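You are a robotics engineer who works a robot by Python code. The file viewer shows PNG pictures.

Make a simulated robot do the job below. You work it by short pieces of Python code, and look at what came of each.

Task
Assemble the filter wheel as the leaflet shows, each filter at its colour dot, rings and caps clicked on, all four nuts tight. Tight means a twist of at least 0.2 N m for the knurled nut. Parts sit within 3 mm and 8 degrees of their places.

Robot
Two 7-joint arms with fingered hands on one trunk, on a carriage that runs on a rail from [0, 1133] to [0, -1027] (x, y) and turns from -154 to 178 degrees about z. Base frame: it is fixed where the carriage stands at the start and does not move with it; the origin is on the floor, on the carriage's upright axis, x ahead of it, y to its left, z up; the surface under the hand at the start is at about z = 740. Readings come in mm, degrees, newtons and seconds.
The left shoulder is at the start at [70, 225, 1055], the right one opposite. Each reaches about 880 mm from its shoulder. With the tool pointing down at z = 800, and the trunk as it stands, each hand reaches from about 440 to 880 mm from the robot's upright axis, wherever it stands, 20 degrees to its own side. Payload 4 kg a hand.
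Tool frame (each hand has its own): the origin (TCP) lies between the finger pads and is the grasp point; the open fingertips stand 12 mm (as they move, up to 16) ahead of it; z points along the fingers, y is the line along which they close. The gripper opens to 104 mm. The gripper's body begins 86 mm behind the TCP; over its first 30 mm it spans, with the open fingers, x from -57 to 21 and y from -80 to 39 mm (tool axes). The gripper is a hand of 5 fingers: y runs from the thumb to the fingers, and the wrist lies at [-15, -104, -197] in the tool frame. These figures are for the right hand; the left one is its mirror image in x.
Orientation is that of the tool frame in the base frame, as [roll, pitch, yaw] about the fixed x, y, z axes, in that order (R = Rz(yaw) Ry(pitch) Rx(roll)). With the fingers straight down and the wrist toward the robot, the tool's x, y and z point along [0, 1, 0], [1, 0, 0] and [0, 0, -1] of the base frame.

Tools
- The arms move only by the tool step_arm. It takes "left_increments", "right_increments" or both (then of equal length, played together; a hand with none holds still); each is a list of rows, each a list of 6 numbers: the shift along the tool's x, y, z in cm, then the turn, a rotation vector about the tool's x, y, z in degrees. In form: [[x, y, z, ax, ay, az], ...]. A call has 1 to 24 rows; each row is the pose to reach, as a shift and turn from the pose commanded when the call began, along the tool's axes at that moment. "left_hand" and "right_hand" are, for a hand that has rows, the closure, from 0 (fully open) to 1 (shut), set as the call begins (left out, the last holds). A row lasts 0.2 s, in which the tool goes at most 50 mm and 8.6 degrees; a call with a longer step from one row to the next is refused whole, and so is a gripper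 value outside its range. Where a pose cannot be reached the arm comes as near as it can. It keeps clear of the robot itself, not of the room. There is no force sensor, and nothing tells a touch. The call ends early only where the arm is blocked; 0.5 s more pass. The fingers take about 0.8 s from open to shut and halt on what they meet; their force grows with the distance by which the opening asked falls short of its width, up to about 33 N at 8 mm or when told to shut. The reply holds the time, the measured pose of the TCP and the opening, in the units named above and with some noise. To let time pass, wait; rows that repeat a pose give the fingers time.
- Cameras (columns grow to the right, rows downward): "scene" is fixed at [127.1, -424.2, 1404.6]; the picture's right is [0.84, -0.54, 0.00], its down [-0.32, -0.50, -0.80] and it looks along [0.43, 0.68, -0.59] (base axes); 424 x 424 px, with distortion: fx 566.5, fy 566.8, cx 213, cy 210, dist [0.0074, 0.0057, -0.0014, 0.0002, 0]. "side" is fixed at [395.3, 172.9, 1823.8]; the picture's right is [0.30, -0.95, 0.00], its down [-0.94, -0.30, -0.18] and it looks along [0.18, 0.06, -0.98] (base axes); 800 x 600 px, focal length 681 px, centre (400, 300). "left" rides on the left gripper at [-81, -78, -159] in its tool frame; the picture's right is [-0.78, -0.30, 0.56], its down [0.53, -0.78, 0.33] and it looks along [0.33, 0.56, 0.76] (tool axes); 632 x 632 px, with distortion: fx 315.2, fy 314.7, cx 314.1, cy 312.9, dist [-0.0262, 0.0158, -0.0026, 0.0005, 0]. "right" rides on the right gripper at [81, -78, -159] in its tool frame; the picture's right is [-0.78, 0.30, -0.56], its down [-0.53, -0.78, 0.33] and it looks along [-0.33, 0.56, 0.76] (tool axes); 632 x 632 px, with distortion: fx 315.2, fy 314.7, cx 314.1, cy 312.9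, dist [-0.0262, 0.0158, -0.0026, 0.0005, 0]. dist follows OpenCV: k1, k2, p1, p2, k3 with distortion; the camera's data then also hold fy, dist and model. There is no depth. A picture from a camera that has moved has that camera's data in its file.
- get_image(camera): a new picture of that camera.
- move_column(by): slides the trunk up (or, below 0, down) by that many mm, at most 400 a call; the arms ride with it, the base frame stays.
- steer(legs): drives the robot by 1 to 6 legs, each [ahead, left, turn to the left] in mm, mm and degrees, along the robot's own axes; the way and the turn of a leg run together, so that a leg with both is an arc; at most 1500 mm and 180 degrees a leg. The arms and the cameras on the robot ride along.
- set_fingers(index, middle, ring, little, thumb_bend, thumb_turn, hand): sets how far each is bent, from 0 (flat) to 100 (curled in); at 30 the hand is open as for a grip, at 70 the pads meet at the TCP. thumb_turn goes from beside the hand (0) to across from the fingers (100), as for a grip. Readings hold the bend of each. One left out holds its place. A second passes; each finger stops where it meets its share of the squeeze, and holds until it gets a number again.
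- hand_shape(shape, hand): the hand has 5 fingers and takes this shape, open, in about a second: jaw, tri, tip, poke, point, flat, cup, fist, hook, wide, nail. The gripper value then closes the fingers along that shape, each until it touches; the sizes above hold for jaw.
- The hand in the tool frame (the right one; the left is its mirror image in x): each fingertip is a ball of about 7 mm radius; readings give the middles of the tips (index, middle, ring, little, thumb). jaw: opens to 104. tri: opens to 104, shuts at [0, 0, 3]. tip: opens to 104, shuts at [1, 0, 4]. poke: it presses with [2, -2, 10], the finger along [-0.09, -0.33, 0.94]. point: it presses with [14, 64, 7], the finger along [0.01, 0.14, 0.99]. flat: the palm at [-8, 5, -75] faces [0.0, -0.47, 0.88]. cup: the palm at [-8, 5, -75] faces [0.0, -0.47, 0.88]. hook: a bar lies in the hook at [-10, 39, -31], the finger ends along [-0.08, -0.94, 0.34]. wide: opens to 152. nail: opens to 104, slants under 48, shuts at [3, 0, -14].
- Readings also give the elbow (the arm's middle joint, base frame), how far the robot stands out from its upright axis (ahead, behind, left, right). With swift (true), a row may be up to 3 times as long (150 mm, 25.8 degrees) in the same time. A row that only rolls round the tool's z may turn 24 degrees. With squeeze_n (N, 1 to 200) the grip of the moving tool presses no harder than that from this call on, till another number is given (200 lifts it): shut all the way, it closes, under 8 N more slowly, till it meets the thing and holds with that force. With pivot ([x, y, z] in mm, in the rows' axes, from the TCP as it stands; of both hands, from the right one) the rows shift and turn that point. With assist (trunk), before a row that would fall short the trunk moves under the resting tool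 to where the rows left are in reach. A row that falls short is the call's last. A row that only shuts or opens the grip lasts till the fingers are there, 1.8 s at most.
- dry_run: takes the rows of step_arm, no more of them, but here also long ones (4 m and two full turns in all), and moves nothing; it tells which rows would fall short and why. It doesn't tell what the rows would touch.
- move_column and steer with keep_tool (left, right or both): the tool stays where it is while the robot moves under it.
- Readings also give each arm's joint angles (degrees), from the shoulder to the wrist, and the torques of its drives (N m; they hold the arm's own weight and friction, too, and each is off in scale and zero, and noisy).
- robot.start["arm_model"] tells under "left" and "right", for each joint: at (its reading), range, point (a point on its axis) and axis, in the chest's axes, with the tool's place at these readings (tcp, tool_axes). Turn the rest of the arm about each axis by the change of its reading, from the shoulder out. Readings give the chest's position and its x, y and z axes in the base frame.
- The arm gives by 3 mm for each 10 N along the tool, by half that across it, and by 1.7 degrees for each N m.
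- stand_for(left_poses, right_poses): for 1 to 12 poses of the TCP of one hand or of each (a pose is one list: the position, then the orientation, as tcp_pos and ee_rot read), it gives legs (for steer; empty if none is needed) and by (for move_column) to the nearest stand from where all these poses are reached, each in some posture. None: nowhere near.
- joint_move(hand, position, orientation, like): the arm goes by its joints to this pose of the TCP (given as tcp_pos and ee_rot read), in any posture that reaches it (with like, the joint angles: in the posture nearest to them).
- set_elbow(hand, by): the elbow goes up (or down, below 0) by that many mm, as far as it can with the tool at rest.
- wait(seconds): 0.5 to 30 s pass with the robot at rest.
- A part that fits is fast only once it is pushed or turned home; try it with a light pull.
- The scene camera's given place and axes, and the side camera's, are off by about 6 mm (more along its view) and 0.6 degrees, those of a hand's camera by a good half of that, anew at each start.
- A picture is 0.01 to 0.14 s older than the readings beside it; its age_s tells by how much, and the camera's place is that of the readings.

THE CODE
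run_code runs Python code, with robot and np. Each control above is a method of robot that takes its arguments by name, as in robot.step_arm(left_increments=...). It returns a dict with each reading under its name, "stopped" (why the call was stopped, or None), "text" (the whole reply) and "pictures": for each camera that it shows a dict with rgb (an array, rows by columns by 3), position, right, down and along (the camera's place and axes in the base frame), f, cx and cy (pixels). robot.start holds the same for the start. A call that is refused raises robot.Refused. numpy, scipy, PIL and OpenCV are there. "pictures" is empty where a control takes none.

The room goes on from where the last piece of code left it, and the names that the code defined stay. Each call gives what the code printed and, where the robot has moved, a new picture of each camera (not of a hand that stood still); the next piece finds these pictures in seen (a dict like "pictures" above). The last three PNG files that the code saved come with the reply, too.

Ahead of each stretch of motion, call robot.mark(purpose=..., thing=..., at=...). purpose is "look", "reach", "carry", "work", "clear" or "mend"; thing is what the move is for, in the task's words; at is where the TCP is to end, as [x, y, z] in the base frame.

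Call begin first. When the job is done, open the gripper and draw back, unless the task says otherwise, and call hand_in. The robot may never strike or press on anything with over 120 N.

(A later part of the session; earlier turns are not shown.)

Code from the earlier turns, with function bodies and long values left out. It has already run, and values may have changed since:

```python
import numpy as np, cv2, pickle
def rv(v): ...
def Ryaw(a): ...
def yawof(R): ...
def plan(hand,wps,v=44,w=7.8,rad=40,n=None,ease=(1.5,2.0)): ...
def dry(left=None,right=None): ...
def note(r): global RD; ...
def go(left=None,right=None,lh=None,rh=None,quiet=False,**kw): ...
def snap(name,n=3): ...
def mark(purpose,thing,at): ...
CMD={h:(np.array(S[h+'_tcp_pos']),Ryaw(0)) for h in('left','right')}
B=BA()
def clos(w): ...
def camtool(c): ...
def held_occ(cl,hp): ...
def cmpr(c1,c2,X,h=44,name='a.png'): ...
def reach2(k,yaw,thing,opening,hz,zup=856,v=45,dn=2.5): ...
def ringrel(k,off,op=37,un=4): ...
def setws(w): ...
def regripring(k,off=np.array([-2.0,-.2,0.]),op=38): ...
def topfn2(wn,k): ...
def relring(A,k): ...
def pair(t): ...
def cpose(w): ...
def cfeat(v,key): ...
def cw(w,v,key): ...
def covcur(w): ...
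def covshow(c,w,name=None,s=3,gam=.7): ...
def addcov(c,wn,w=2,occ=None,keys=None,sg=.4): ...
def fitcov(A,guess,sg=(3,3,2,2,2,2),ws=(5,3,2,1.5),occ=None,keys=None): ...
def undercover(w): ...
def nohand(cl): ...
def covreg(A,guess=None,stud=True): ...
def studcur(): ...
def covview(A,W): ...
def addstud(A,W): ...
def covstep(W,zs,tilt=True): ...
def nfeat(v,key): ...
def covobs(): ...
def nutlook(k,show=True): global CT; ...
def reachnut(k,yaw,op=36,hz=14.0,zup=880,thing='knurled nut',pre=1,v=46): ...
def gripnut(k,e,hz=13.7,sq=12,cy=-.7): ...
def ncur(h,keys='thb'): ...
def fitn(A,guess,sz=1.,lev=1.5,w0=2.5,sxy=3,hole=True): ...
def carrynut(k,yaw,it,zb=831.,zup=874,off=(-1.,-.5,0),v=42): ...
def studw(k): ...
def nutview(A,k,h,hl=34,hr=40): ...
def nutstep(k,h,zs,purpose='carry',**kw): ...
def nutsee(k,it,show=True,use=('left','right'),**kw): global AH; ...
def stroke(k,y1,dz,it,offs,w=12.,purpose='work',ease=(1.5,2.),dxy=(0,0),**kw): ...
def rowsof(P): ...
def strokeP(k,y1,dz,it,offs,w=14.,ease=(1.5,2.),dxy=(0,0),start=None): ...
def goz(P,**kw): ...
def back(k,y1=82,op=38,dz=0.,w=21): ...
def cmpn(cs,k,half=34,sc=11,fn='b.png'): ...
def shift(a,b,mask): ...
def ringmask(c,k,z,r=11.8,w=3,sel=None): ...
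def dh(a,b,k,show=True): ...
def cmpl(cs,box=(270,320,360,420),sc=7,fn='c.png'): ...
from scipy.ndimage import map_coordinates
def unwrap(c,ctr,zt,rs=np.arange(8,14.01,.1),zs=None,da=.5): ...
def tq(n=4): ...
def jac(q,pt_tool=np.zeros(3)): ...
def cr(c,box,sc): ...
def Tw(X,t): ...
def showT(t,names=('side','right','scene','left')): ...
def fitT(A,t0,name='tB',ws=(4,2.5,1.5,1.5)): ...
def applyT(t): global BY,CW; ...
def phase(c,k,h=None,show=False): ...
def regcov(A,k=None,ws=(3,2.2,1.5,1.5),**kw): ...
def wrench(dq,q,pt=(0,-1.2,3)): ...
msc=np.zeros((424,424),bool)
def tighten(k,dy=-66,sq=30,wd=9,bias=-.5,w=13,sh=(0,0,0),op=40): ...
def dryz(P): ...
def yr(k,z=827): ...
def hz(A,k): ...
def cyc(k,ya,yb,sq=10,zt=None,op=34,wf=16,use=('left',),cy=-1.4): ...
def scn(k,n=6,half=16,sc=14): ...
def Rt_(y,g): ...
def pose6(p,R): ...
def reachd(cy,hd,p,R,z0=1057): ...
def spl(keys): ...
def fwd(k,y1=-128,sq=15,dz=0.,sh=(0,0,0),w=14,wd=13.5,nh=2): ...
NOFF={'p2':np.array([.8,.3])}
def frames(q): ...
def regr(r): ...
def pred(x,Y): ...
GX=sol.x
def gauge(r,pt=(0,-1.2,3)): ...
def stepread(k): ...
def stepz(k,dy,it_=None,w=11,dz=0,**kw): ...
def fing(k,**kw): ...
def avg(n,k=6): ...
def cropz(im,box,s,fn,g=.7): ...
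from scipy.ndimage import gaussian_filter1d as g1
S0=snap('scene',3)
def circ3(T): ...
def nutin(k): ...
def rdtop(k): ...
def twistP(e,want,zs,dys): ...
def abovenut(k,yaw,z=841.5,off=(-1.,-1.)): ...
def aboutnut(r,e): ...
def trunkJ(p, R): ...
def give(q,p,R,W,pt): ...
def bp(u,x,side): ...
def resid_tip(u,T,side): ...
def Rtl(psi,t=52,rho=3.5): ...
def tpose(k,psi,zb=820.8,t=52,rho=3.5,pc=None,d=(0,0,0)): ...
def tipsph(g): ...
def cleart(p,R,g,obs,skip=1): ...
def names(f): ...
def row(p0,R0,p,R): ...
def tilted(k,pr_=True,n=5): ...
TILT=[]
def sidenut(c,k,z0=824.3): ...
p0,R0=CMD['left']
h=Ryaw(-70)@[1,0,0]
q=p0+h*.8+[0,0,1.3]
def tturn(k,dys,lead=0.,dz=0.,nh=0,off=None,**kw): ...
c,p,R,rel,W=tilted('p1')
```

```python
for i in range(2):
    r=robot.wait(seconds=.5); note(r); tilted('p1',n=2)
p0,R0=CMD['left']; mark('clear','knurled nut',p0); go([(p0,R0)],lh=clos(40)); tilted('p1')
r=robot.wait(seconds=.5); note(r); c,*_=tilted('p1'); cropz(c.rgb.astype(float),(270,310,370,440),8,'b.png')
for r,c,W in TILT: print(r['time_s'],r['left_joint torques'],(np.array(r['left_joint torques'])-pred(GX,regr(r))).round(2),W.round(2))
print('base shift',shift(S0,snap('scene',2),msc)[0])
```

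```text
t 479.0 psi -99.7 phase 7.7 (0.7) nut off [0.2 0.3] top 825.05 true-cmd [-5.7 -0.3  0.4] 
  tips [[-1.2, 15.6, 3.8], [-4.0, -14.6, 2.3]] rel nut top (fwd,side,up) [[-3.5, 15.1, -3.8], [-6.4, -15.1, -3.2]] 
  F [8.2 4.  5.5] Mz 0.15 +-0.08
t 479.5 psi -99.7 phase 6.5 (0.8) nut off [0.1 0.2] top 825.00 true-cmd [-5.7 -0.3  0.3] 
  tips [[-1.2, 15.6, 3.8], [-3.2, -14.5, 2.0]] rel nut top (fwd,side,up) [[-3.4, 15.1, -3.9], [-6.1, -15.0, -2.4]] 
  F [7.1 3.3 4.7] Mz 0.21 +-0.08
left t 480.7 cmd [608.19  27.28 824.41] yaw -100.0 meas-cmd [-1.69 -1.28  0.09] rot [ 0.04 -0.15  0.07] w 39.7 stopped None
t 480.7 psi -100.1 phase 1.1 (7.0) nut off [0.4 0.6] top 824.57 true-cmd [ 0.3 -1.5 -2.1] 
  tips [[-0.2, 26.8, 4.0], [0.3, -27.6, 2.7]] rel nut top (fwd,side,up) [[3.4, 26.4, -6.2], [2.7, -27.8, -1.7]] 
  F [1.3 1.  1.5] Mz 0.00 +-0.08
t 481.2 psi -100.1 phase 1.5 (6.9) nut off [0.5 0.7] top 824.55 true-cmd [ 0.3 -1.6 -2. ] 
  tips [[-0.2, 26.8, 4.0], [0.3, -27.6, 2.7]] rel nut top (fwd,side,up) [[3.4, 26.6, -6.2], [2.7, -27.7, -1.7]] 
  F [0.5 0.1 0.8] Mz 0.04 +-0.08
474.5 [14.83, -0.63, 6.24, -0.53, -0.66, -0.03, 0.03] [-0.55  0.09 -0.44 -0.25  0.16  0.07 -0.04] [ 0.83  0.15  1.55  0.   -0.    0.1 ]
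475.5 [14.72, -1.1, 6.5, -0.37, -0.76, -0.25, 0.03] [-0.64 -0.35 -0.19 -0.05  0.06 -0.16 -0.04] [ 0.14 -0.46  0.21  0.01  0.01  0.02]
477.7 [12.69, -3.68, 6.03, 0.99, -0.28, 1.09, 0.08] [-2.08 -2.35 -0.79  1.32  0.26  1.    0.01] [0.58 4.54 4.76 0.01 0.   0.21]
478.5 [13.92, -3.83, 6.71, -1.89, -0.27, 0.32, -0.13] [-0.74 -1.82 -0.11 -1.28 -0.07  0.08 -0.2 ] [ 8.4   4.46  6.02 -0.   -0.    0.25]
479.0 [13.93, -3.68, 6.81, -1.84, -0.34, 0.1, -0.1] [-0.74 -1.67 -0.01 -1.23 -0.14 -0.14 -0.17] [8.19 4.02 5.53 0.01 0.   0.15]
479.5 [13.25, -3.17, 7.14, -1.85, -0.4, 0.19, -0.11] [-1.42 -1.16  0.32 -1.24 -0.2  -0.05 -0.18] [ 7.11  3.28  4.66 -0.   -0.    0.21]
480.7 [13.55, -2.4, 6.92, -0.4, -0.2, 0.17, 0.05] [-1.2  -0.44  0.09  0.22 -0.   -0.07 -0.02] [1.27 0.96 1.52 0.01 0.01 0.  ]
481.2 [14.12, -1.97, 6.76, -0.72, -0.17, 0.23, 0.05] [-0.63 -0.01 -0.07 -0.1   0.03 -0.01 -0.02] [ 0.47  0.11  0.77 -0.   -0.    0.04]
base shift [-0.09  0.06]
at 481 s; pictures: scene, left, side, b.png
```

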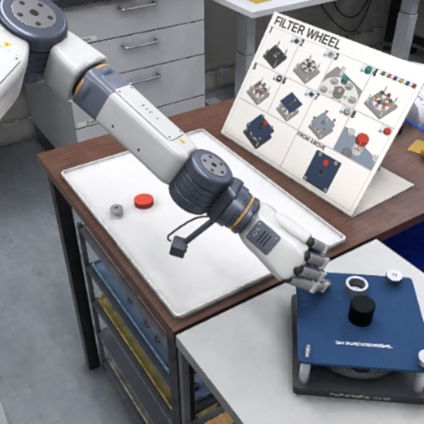

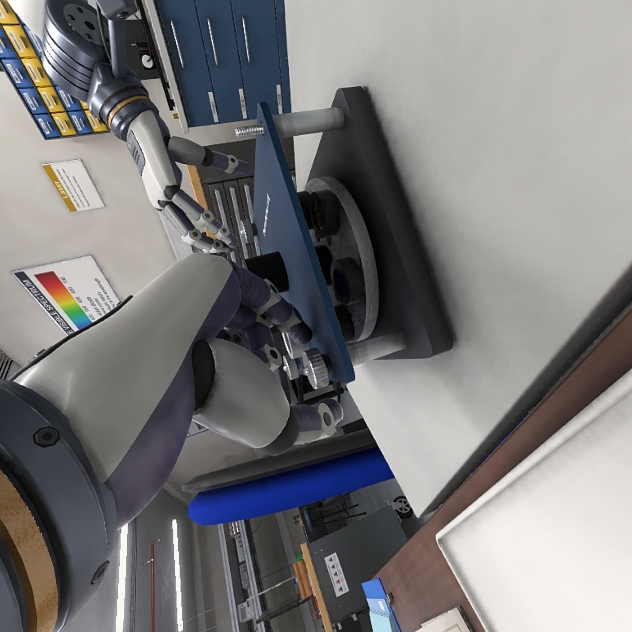

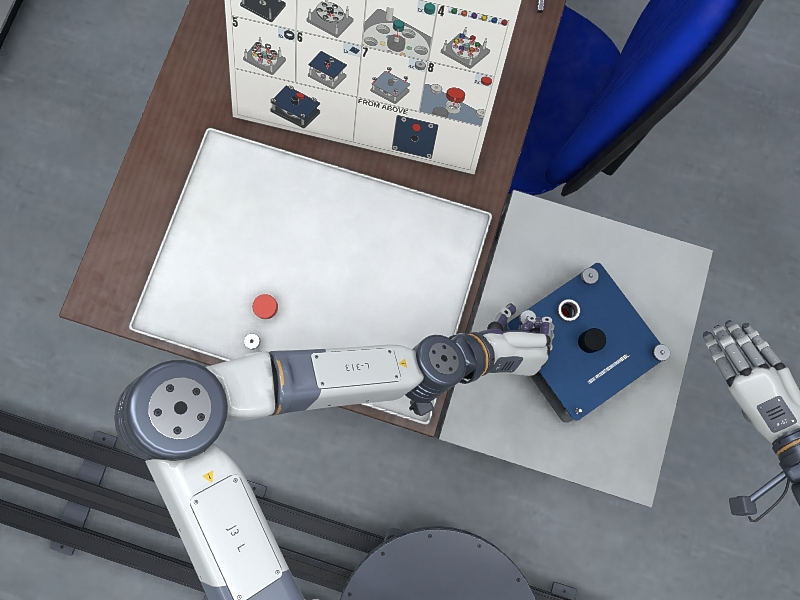

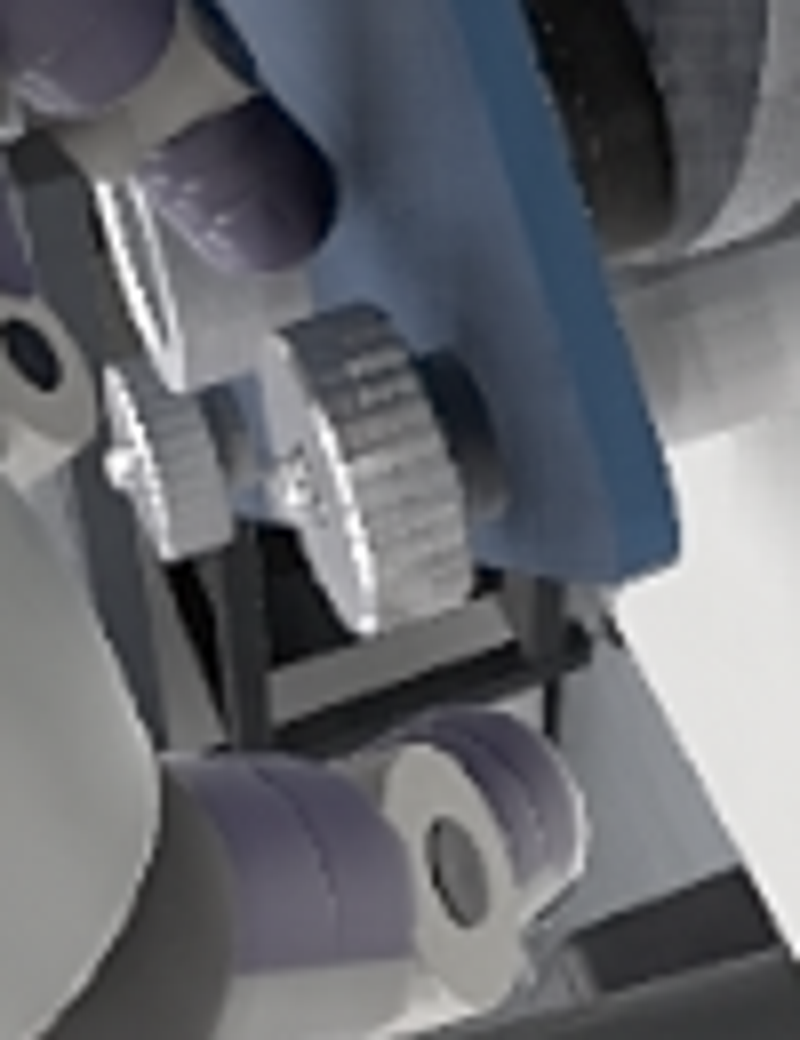

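```python
p0,R0=CMD['left']; h=Ryaw(-100)@[1,0,0]; q=p0-h*2.0+[0,0,.4]
mark('reach','knurled nut',q); go([(q,R0)]*12,lh=1,squeeze_n=200)
c,p,R,rel,W=tilted('p1',n=3); cropz(c.rgb.astype(float),(270,310,370,440),8,'a.png')
```

```text
left t 483.7 cmd [606.22  27.63 824.81] yaw -100.0 meas-cmd [-2.32 -0.43  0.69] rot [-0.02 -0.14 -0.01] w 13.2 stopped None
t 483.7 psi -100.0 phase 2.3 (3.6) nut off [0.3 0.4] top 824.98 true-cmd [-1.5 -1.  -0.5] 
  tips [[0.7, 15.5, 3.5], [-0.2, -15.7, 3.2]] rel nut top (fwd,side,up) [[-0.3, 15.1, -2.6], [-1.1, -16.1, -1.2]] 
  F [2.5 2.2 2.9] Mz -0.01 +-0.08
at 484 s; pictures: scene, left, side, a.png
```

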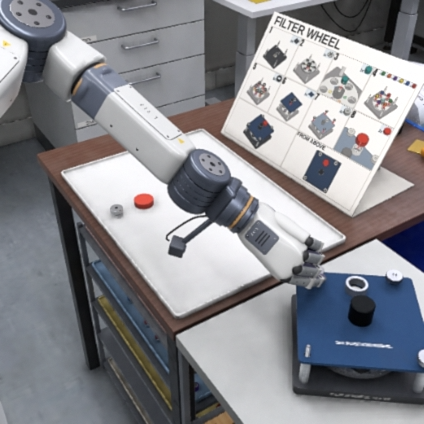

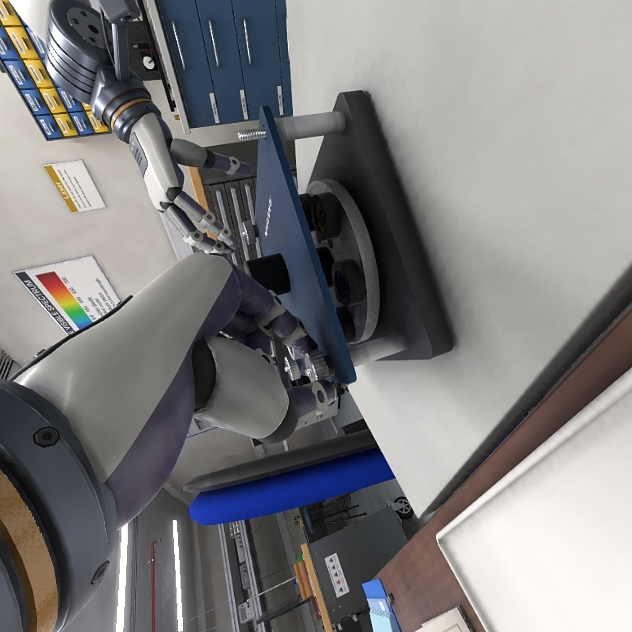

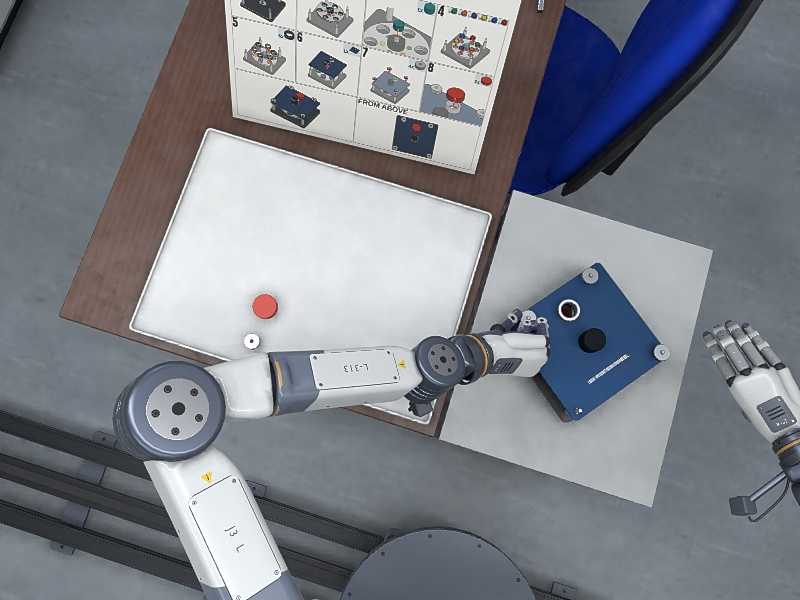

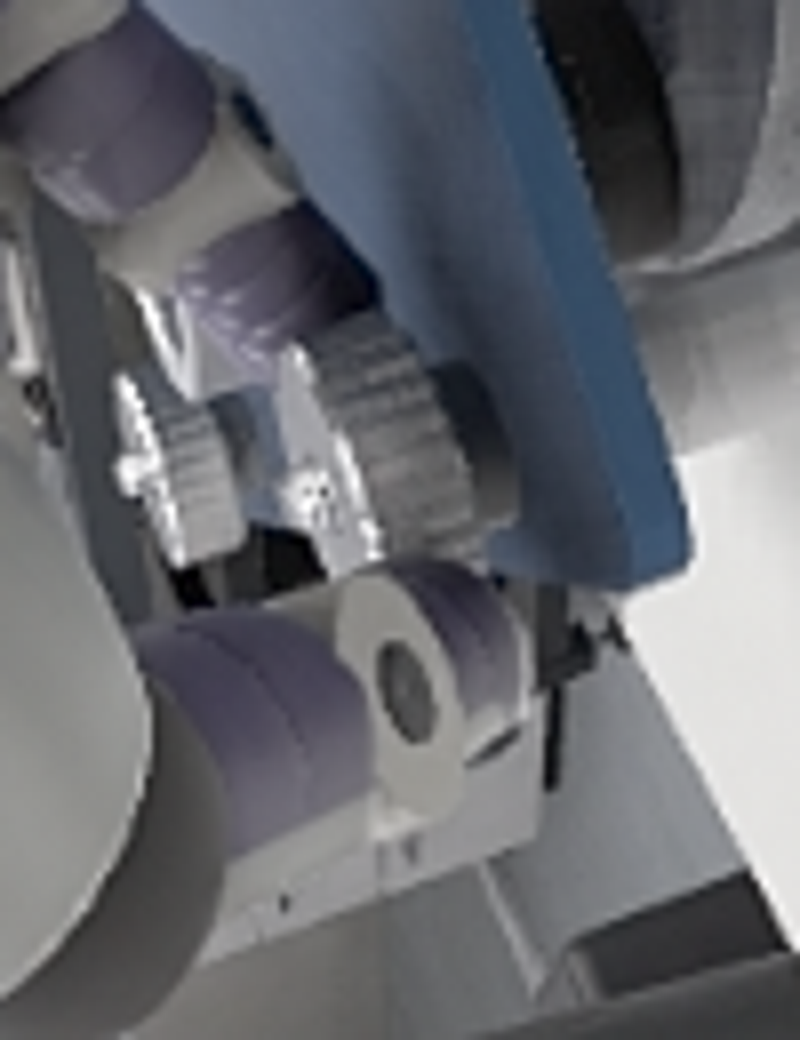

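```python
def tturn2(k,dys,lead=0.,dz=0.,nh=0,pc=(0,0,3.6),**kw):
    p0,R0=CMD['left']; o=p0+R0@np.array(pc); P=[(p0,R0)]*nh
    for dy in dys:
        s=dy/dys[-1]; Q=rv([0,0,dy]); R=Q@R0; P.append((o+Q@(p0-o)+Ryaw(yawof(R))@[lead*s,0,0]+[0,0,dz*s],R))
    t=dry(P); assert 'short' not in t,t
    mark('work','knurled nut',P[-1][0]); return go(P,**kw)
tturn2('p1',[-6.5,-13],lead=1.5,dz=0)
c,p,R,rel,W=tilted('p1',n=3); cropz(c.rgb.astype(float),(270,310,370,440),8,'a.png'); print('base shift',shift(S0,snap('scene',2),msc)[0])
```

```text
left t 484.6 cmd [607.76  27.67 824.81] yaw -113.0 meas-cmd [-0.96  1.73  0.99] rot [0.14 0.11 0.27] w 14.3 stopped None
t 484.6 psi -112.6 phase 1.5 (1.5) nut off [0.1 0.1] top 825.04 true-cmd [-1.8  0.8  0.1] 
  tips [[-0.2, 18.1, 5.4], [-2.7, -14.4, 1.8]] rel nut top (fwd,side,up) [[1.1, 16.2, -4.1], [-3.3, -16.2, -1.7]] 
  F [4.  4.8 5.2] Mz 0.14 +-0.08
base shift [-0.07  0.07]
at 485 s; pictures: scene, left, side, a.png
```

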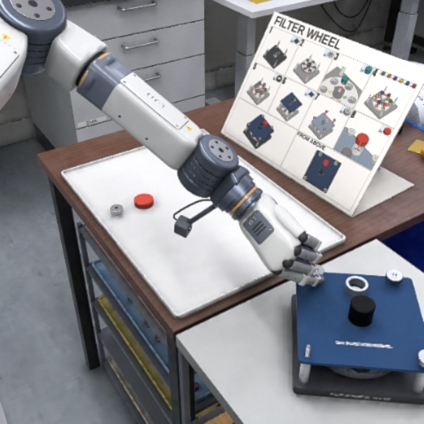

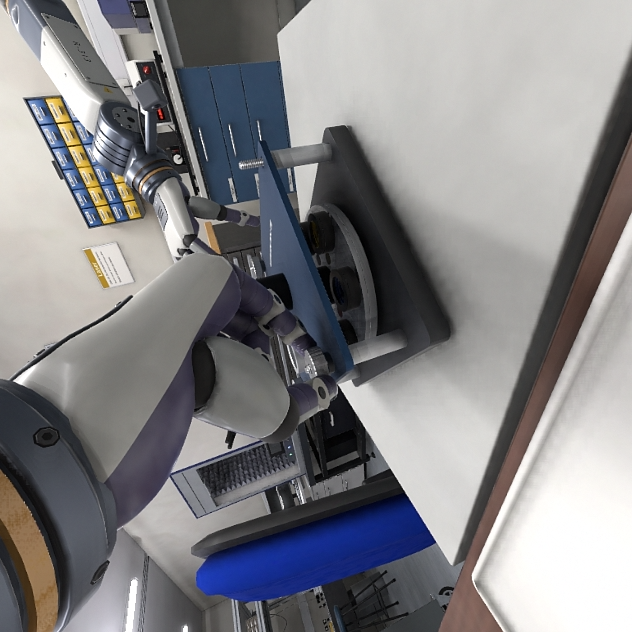

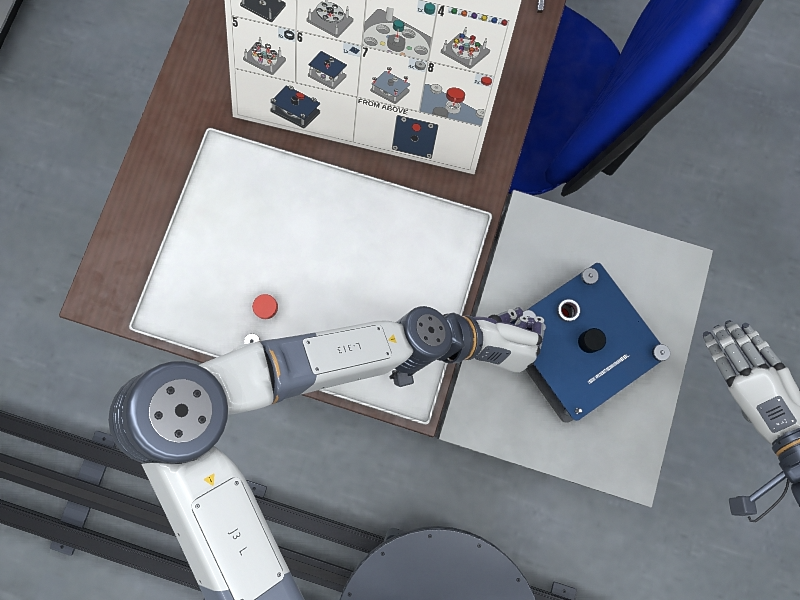

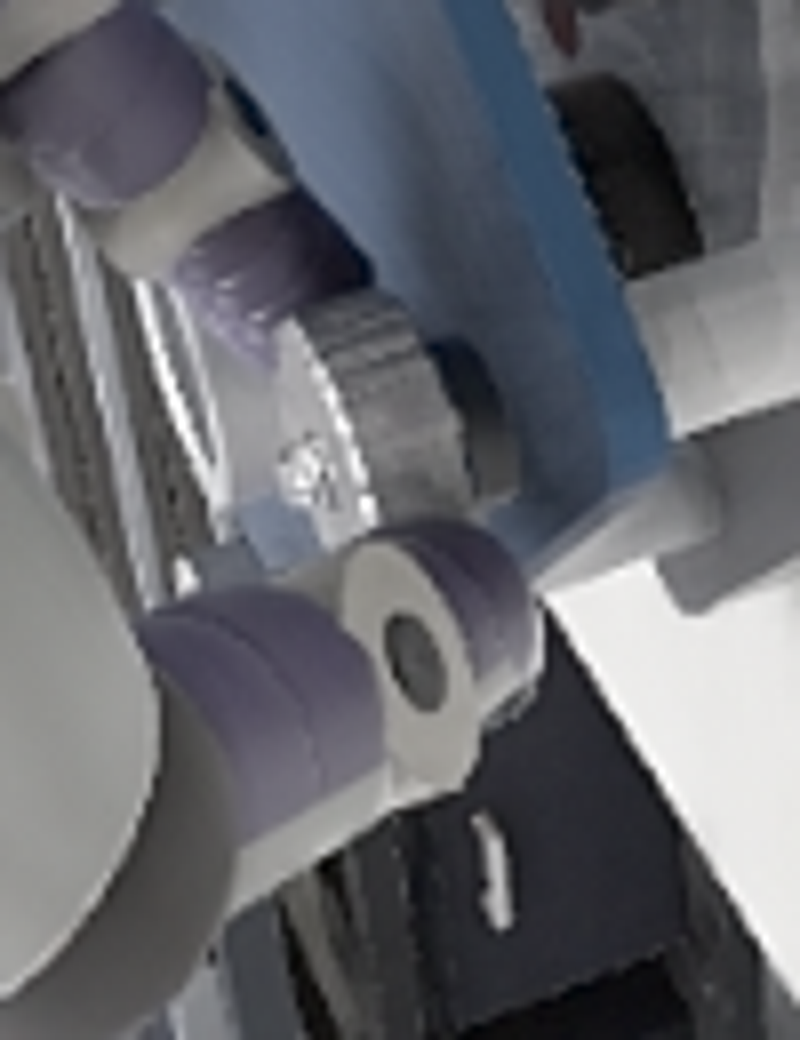

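```python
tturn2('p1',[-4.5,-9],lead=.8,dz=0)
c,p,R,rel,W=tilted('p1',n=3); cropz(c.rgb.astype(float),(270,310,370,440),8,'a.png'); print('base shift',shift(S0,snap('scene',2),msc)[0])
```

```text
left t 485.6 cmd [608.62  27.65 824.81] yaw -122.0 meas-cmd [-3.72  2.35  0.99] rot [ 0.03 -0.19  0.35] w 15.5 stopped None
t 485.6 psi -121.8 phase 6.2 (1.0) nut off [0.6 0.4] top 824.76 true-cmd [-3.   2.7  0. ] 
  tips [[-0.7, 16.4, 3.6], [-2.7, -14.4, 1.8]] rel nut top (fwd,side,up) [[-2.1, 13.6, -3.3], [-4.8, -17.2, -1.8]] 
  F [9.5 4.  4.2] Mz 0.13 +-0.08
base shift [-0.05  0.07]
at 486 s; pictures: scene, left, side, a.png
```

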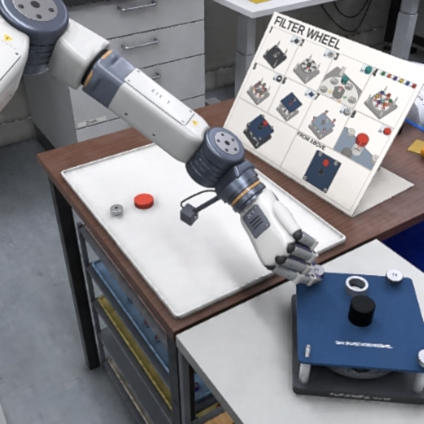

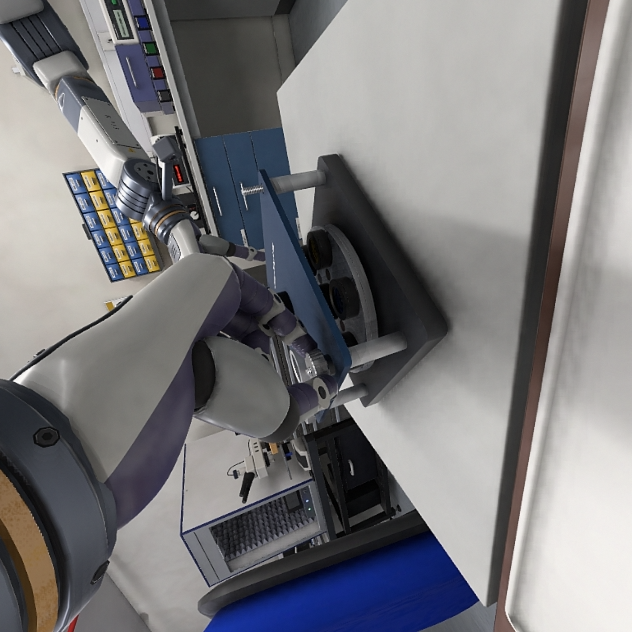

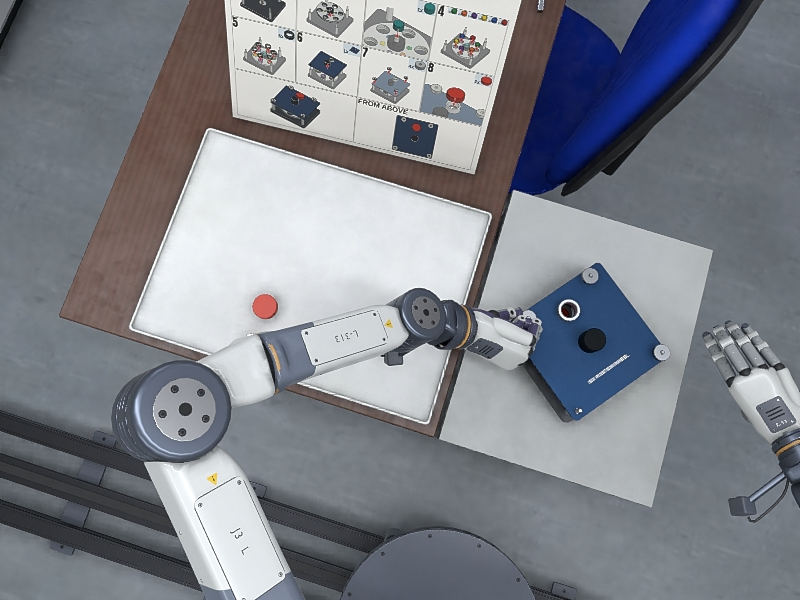

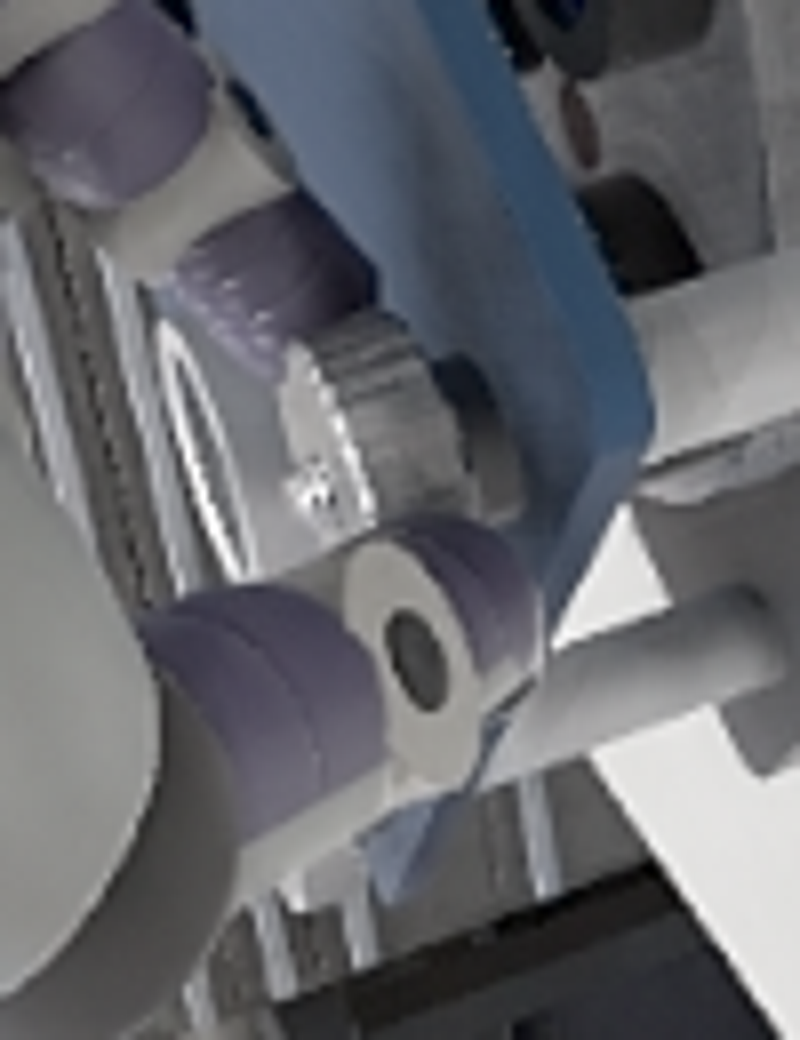

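```python
p0,R0=CMD['left']; h=Ryaw(-122)@[1,0,0]; tg=np.r_[B.v['p1']+[1.4,.6],848]
w=[(p0-h*3+[0,0,14],Rtl(-120,48)),(tg,Ryaw(-60))]
pl_=[(p0-h*1.5,R0)]*2+plan('left',w,v=25,w=8.4,rad=[10],ease=(1.5,2.))
print(len(pl_),[cleart(a,b,27,covobs())[0] for a,b in pl_]); t=dry(pl_); assert 'short' not in t,t
mark('clear','knurled nut',tg); go(pl_,lh=clos(44))
mark('reach','knurled nut',tg-[0,0,12])
r=robot.hand_shape(shape='nail',hand='left'); note(r); print(r['left_fingertips'],r['left_gripper_width'])
R0=CMD['left'][1]; go([(tg-[0,0,z],R0) for z in (2,5,8,10)],lh=clos(34)); print(RD['left_fingertips'],RD['left_bend'],RD['left_gripper_width'])
print('base shift',shift(S0,snap('scene',2),msc)[0])
cropz(avg('left',3),(250,280,370,440),7,'a.png'); cropz(avg('right',3),(150,0,270,60),9,'b.png')
```

```text
14 [5.9, 5.9, 6.2, 8.3, 10.3, 12.1, 13.6, 14.7, 15.1, 15.6, 16.3, 17.3, 17.9, 17.9]
left t 488.6 cmd [609.5   26.35 848.  ] yaw -60.0 meas-cmd [-1.8  -1.75 -1.1 ] rot [ 0.05 -0.09  0.1 ] w 44.4 stopped None
[[-0.2, 57.9, 2.8], [7.8, -4.2, -46.5], [25.7, -7.3, -55.7], [36.4, -9.1, -61.9], [0.3, -58.9, 2.3]] 103.8
left t 490.8 cmd [609.5   26.35 838.  ] yaw -60.0 meas-cmd [-2.2  -0.25 -0.7 ] rot [ 0.2  -0.35  0.  ] w 38.1 stopped None
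[[-1.9, 23.6, -14.9], [8.1, -4.1, -48.3], [25.0, -7.6, -55.9], [36.0, -7.7, -62.8], [-0.5, -25.3, -15.5]] [70.0, 93.0, 95.0, 96.0, 44.0, 100.0] 38.1
base shift [-0.01  0.05]
at 491 s; pictures: scene, left, side, a.png, b.png
```

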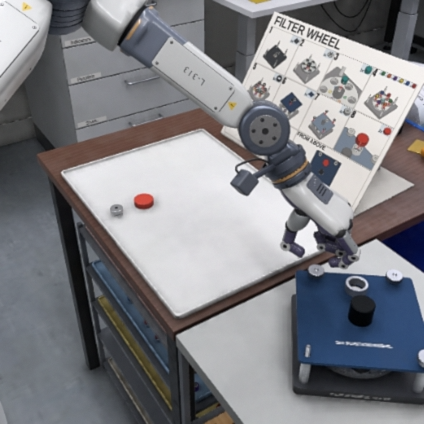

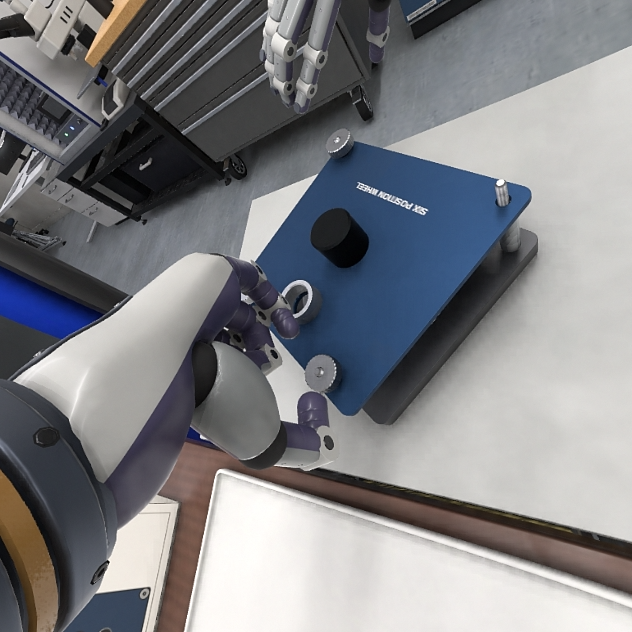

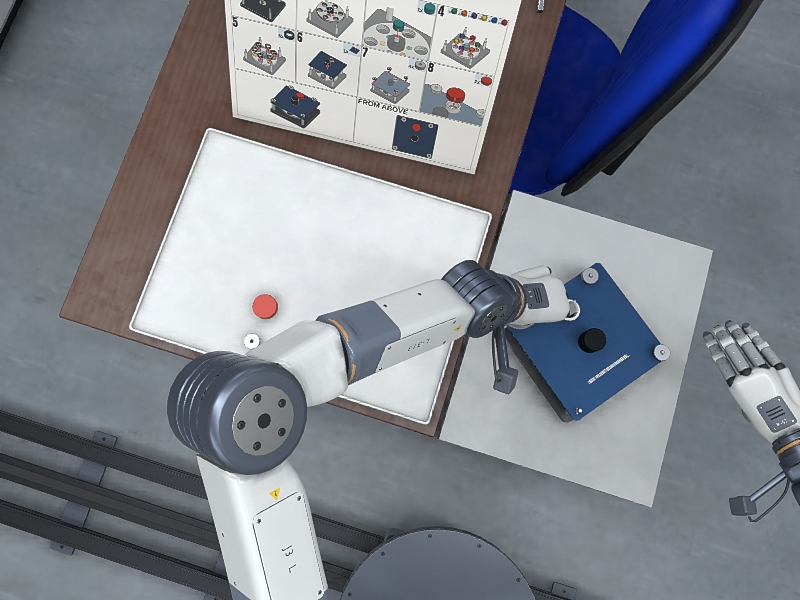

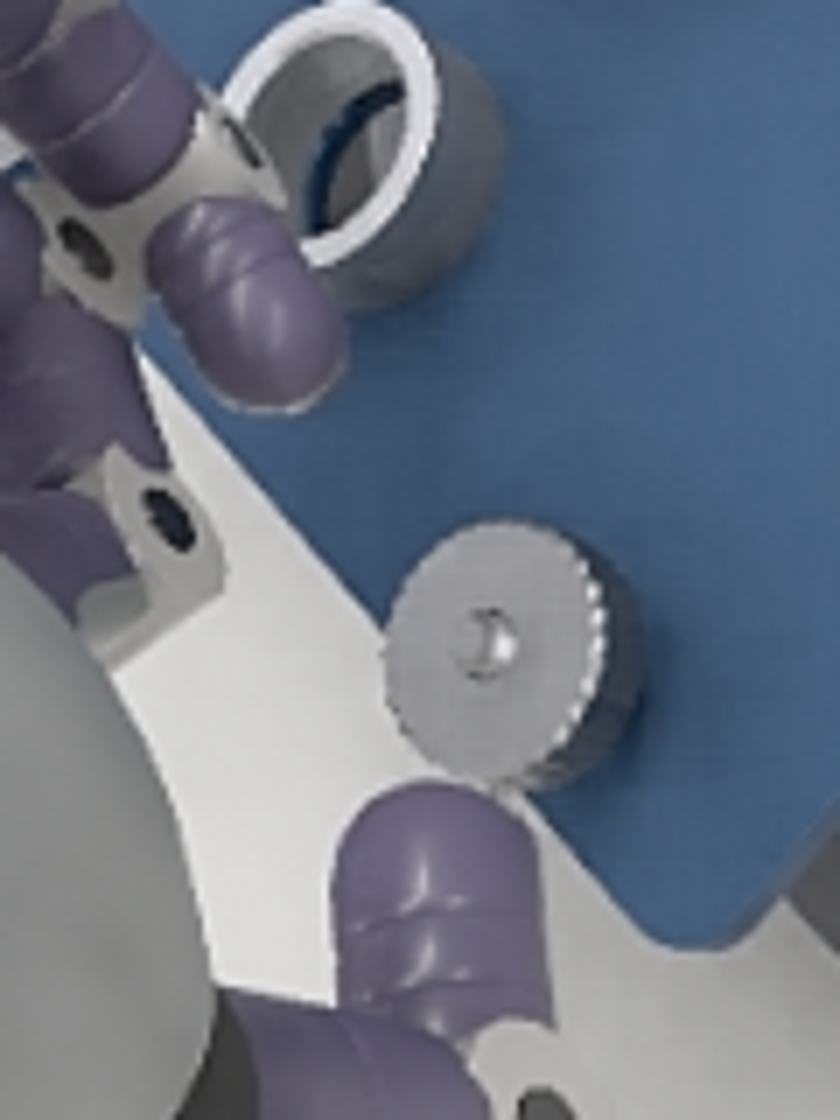

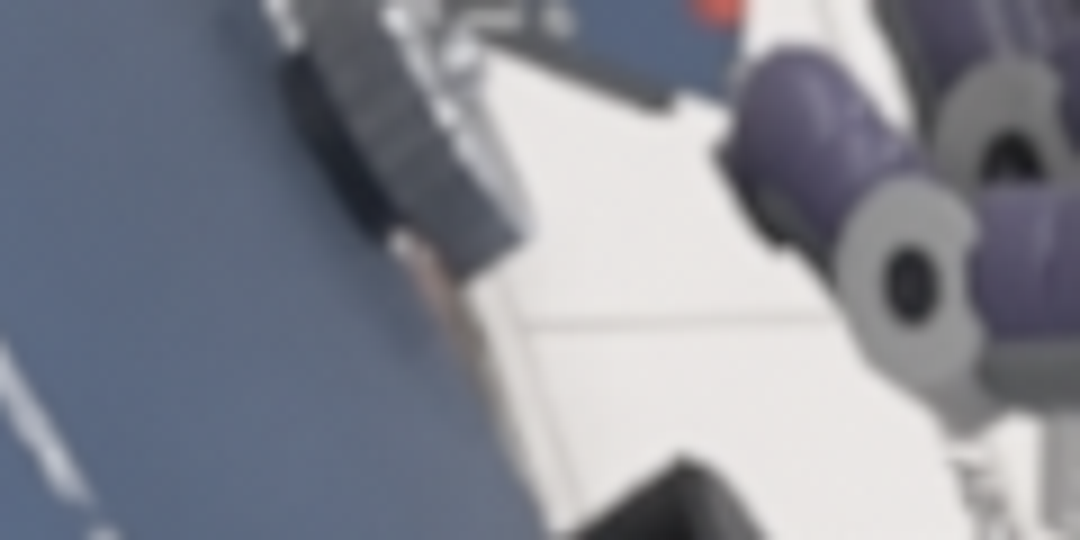

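```python
c=snap('left',4); regcov({'left':c},pr=False); p,R=camtool(c); off=p-CMD['left'][0]; print(off)
def nailsph(g):
    S=[]
    for a,b,r0,r1 in [((-1,g,-15),(-1,g+17,-18),8.5,11),((-1,g+17,-18),(-3,g+24,-42),11,11),((-3,g+24,-42),(-6,28,-80),11,14),((0,-g,-15),(0,-g-22,-20),8.5,12),((0,-g-22,-20),(-3,-g-24,-60),12,15)]:
        for s in np.linspace(0,1,4): S.append([*(np.array(a)*(1-s)+np.array(b)*s),r0*(1-s)+r1*s])
    return np.array(S)
def clearn(p,R,g,obs):
    H=nailsph(g); X=H[:,:3]@R.T+p; out=[]
    for nm,xy,r,zt in obs:
        dr=np.linalg.norm(X[:,:2]-xy,axis=1)-r; dz=X[:,2]-zt
        d=np.where((dr>0)&(dz>0),np.hypot(dr,dz),np.maximum(dr,dz))-H[:,3]; out.append((round(float(d.min()),1),nm))
    return min(out)
p0,R0=CMD['left']; y1=-100; NP=np.array([-1.,-.5,0])
tg=np.r_[B.v['p1']-(Ryaw(y1)@NP)[:2],814.]-off
P=spl([(0,*p0,-60),(2,*p0[:2],835,-80),(4,*tg[:2],824,-98),(6,*tg,y1)])
print([clearn(a+off,b,25,covobs()) for a,b in P])
mark('reach','knurled nut',tg); goz(P,swift=True)
def nailed(k,n=4):
    c=snap('left',n); regcov({'left':c},pr=False); p,R=camtool(c); Tp=np.array(RD['left_fingertips'])[[0,4]]
    hh,sd=fitn({'left':c},np.r_[B.v[k]+NOFF.get(k,0),810.9,0,0],sz=.1); ph,a_,u=phase(c,k,hh)
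    e=R.T@(np.r_[B.v[k]+NOFF.get(k,0),824.5]-p); e2_=R.T@(hh[:3]+[0,0,13.9]-p); W,s=gauge(RD,pt=(e[0],e[1],-6.5)); NAIL.append((dict(RD),c,W))
    print('t',RD['time_s'],'yaw %.1f'%yawof(R),'phase %.1f (%.1f)'%(ph,a_),'nut top in tool',e.round(1),e2_.round(1),'true-cmd',(p-CMD['left'][0]).round(1),'\n  tips',Tp.tolist(),'w',RD['left_gripper_width'],'F',W[:3].round(1),'Mz %.2f +-%.2f'%(W[5],s))
    cropz(c.rgb.astype(float),(260,300,360,440),8,'a.png'); return e,W
NAIL=[]
e,W=nailed('p1'); cropz(avg('right',3),(150,0,270,60),9,'b.png')
```

```text
[-3.47  0.57  1.52]
[(22.9, 'p1n'), (21.1, 'p1n'), (17.4, 'p1n'), (12.0, 'p1n'), (6.9, 'p1n'), (4.9, 'p1n')]
left t 492.5 cmd [612.48  24.51 812.48] yaw -100.0 meas-cmd [-1.88  0.29  0.62] rot [0.02 0.1  0.1 ] w 34.3 stopped None
t 492.5 yaw -100.0 phase 10.8 (4.1) nut top in tool [-1.9  2.2 -9.6] [-0.1  0.5 -9.9] true-cmd [-2.1  3.1  2.5] 
  tips [[-2.5, 24.2, -14.1], [-2.1, -25.2, -15.0]] w 34.3 F [0.  0.7 1.1] Mz -0.05 +-0.05
at 492 s; pictures: scene, left, side, a.png, b.png
```

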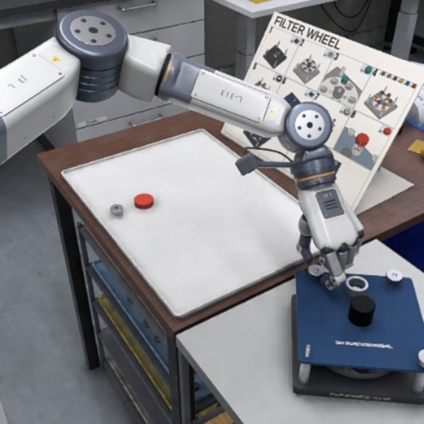

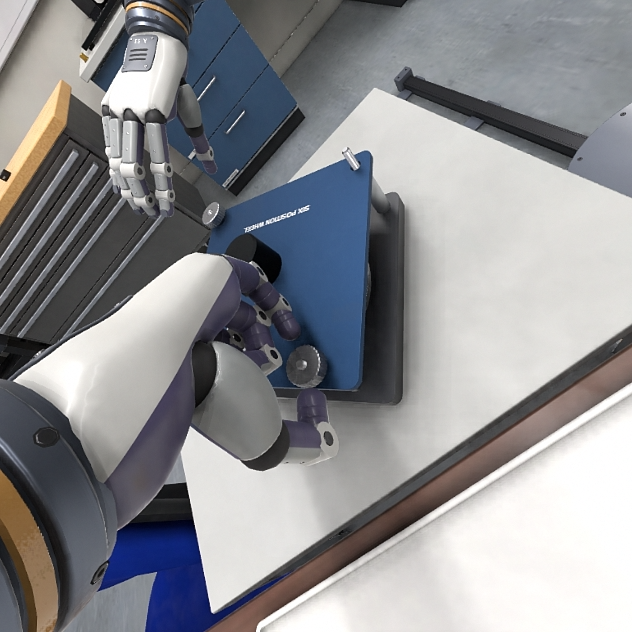

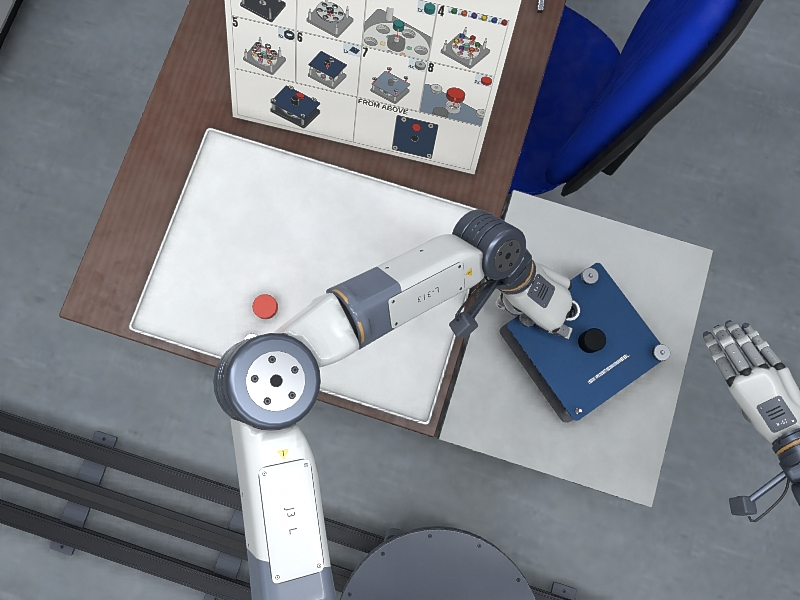

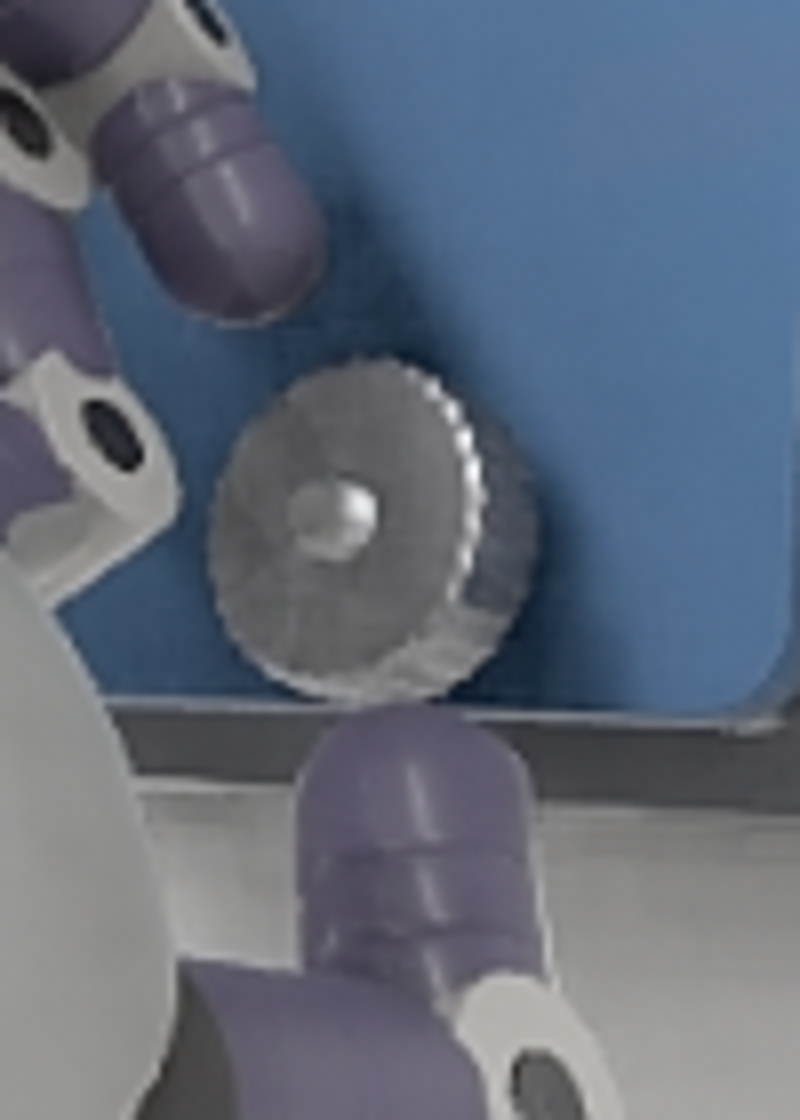

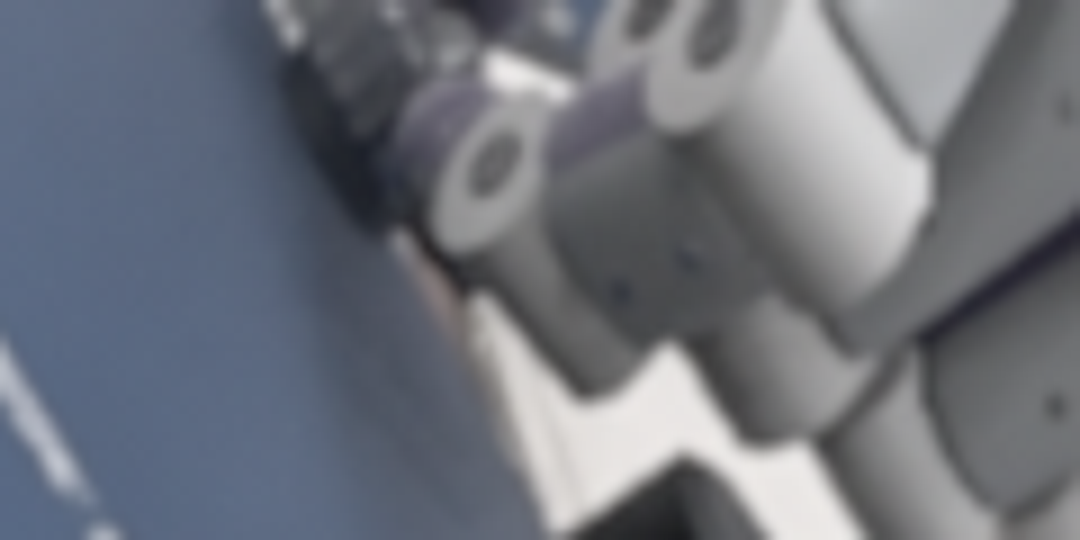

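```python
p0,R0=CMD['left']; q=p0+R0@[.8,0,0]
mark('reach','knurled nut',q); goz([(q,R0)]*4,lh=1,squeeze_n=200)
e,W=nailed('p1'); print(RD['left_bend'])
```

```text
left t 494.2 cmd [613.26  24.37 812.48] yaw -100.0 meas-cmd [ 0.14 -1.27  1.62] rot [ 0.3  -0.05  0.2 ] w 16.3 stopped None
t 494.2 yaw -99.9 phase 11.2 (3.4) nut top in tool [-3.5  1.4 -9.5] [-2.8  0.6 -9.8] true-cmd [-1.5  2.2  2.5] 
  tips [[-3.1, 15.9, -13.5], [-3.5, -18.0, -14.3]] w 16.3 F [-0.9  0.8  2.2] Mz 0.03 +-0.05
[72.0, 99.0, 100.0, 100.0, 50.0, 100.0]
at 494 s; pictures: scene, left, side, a.png
```

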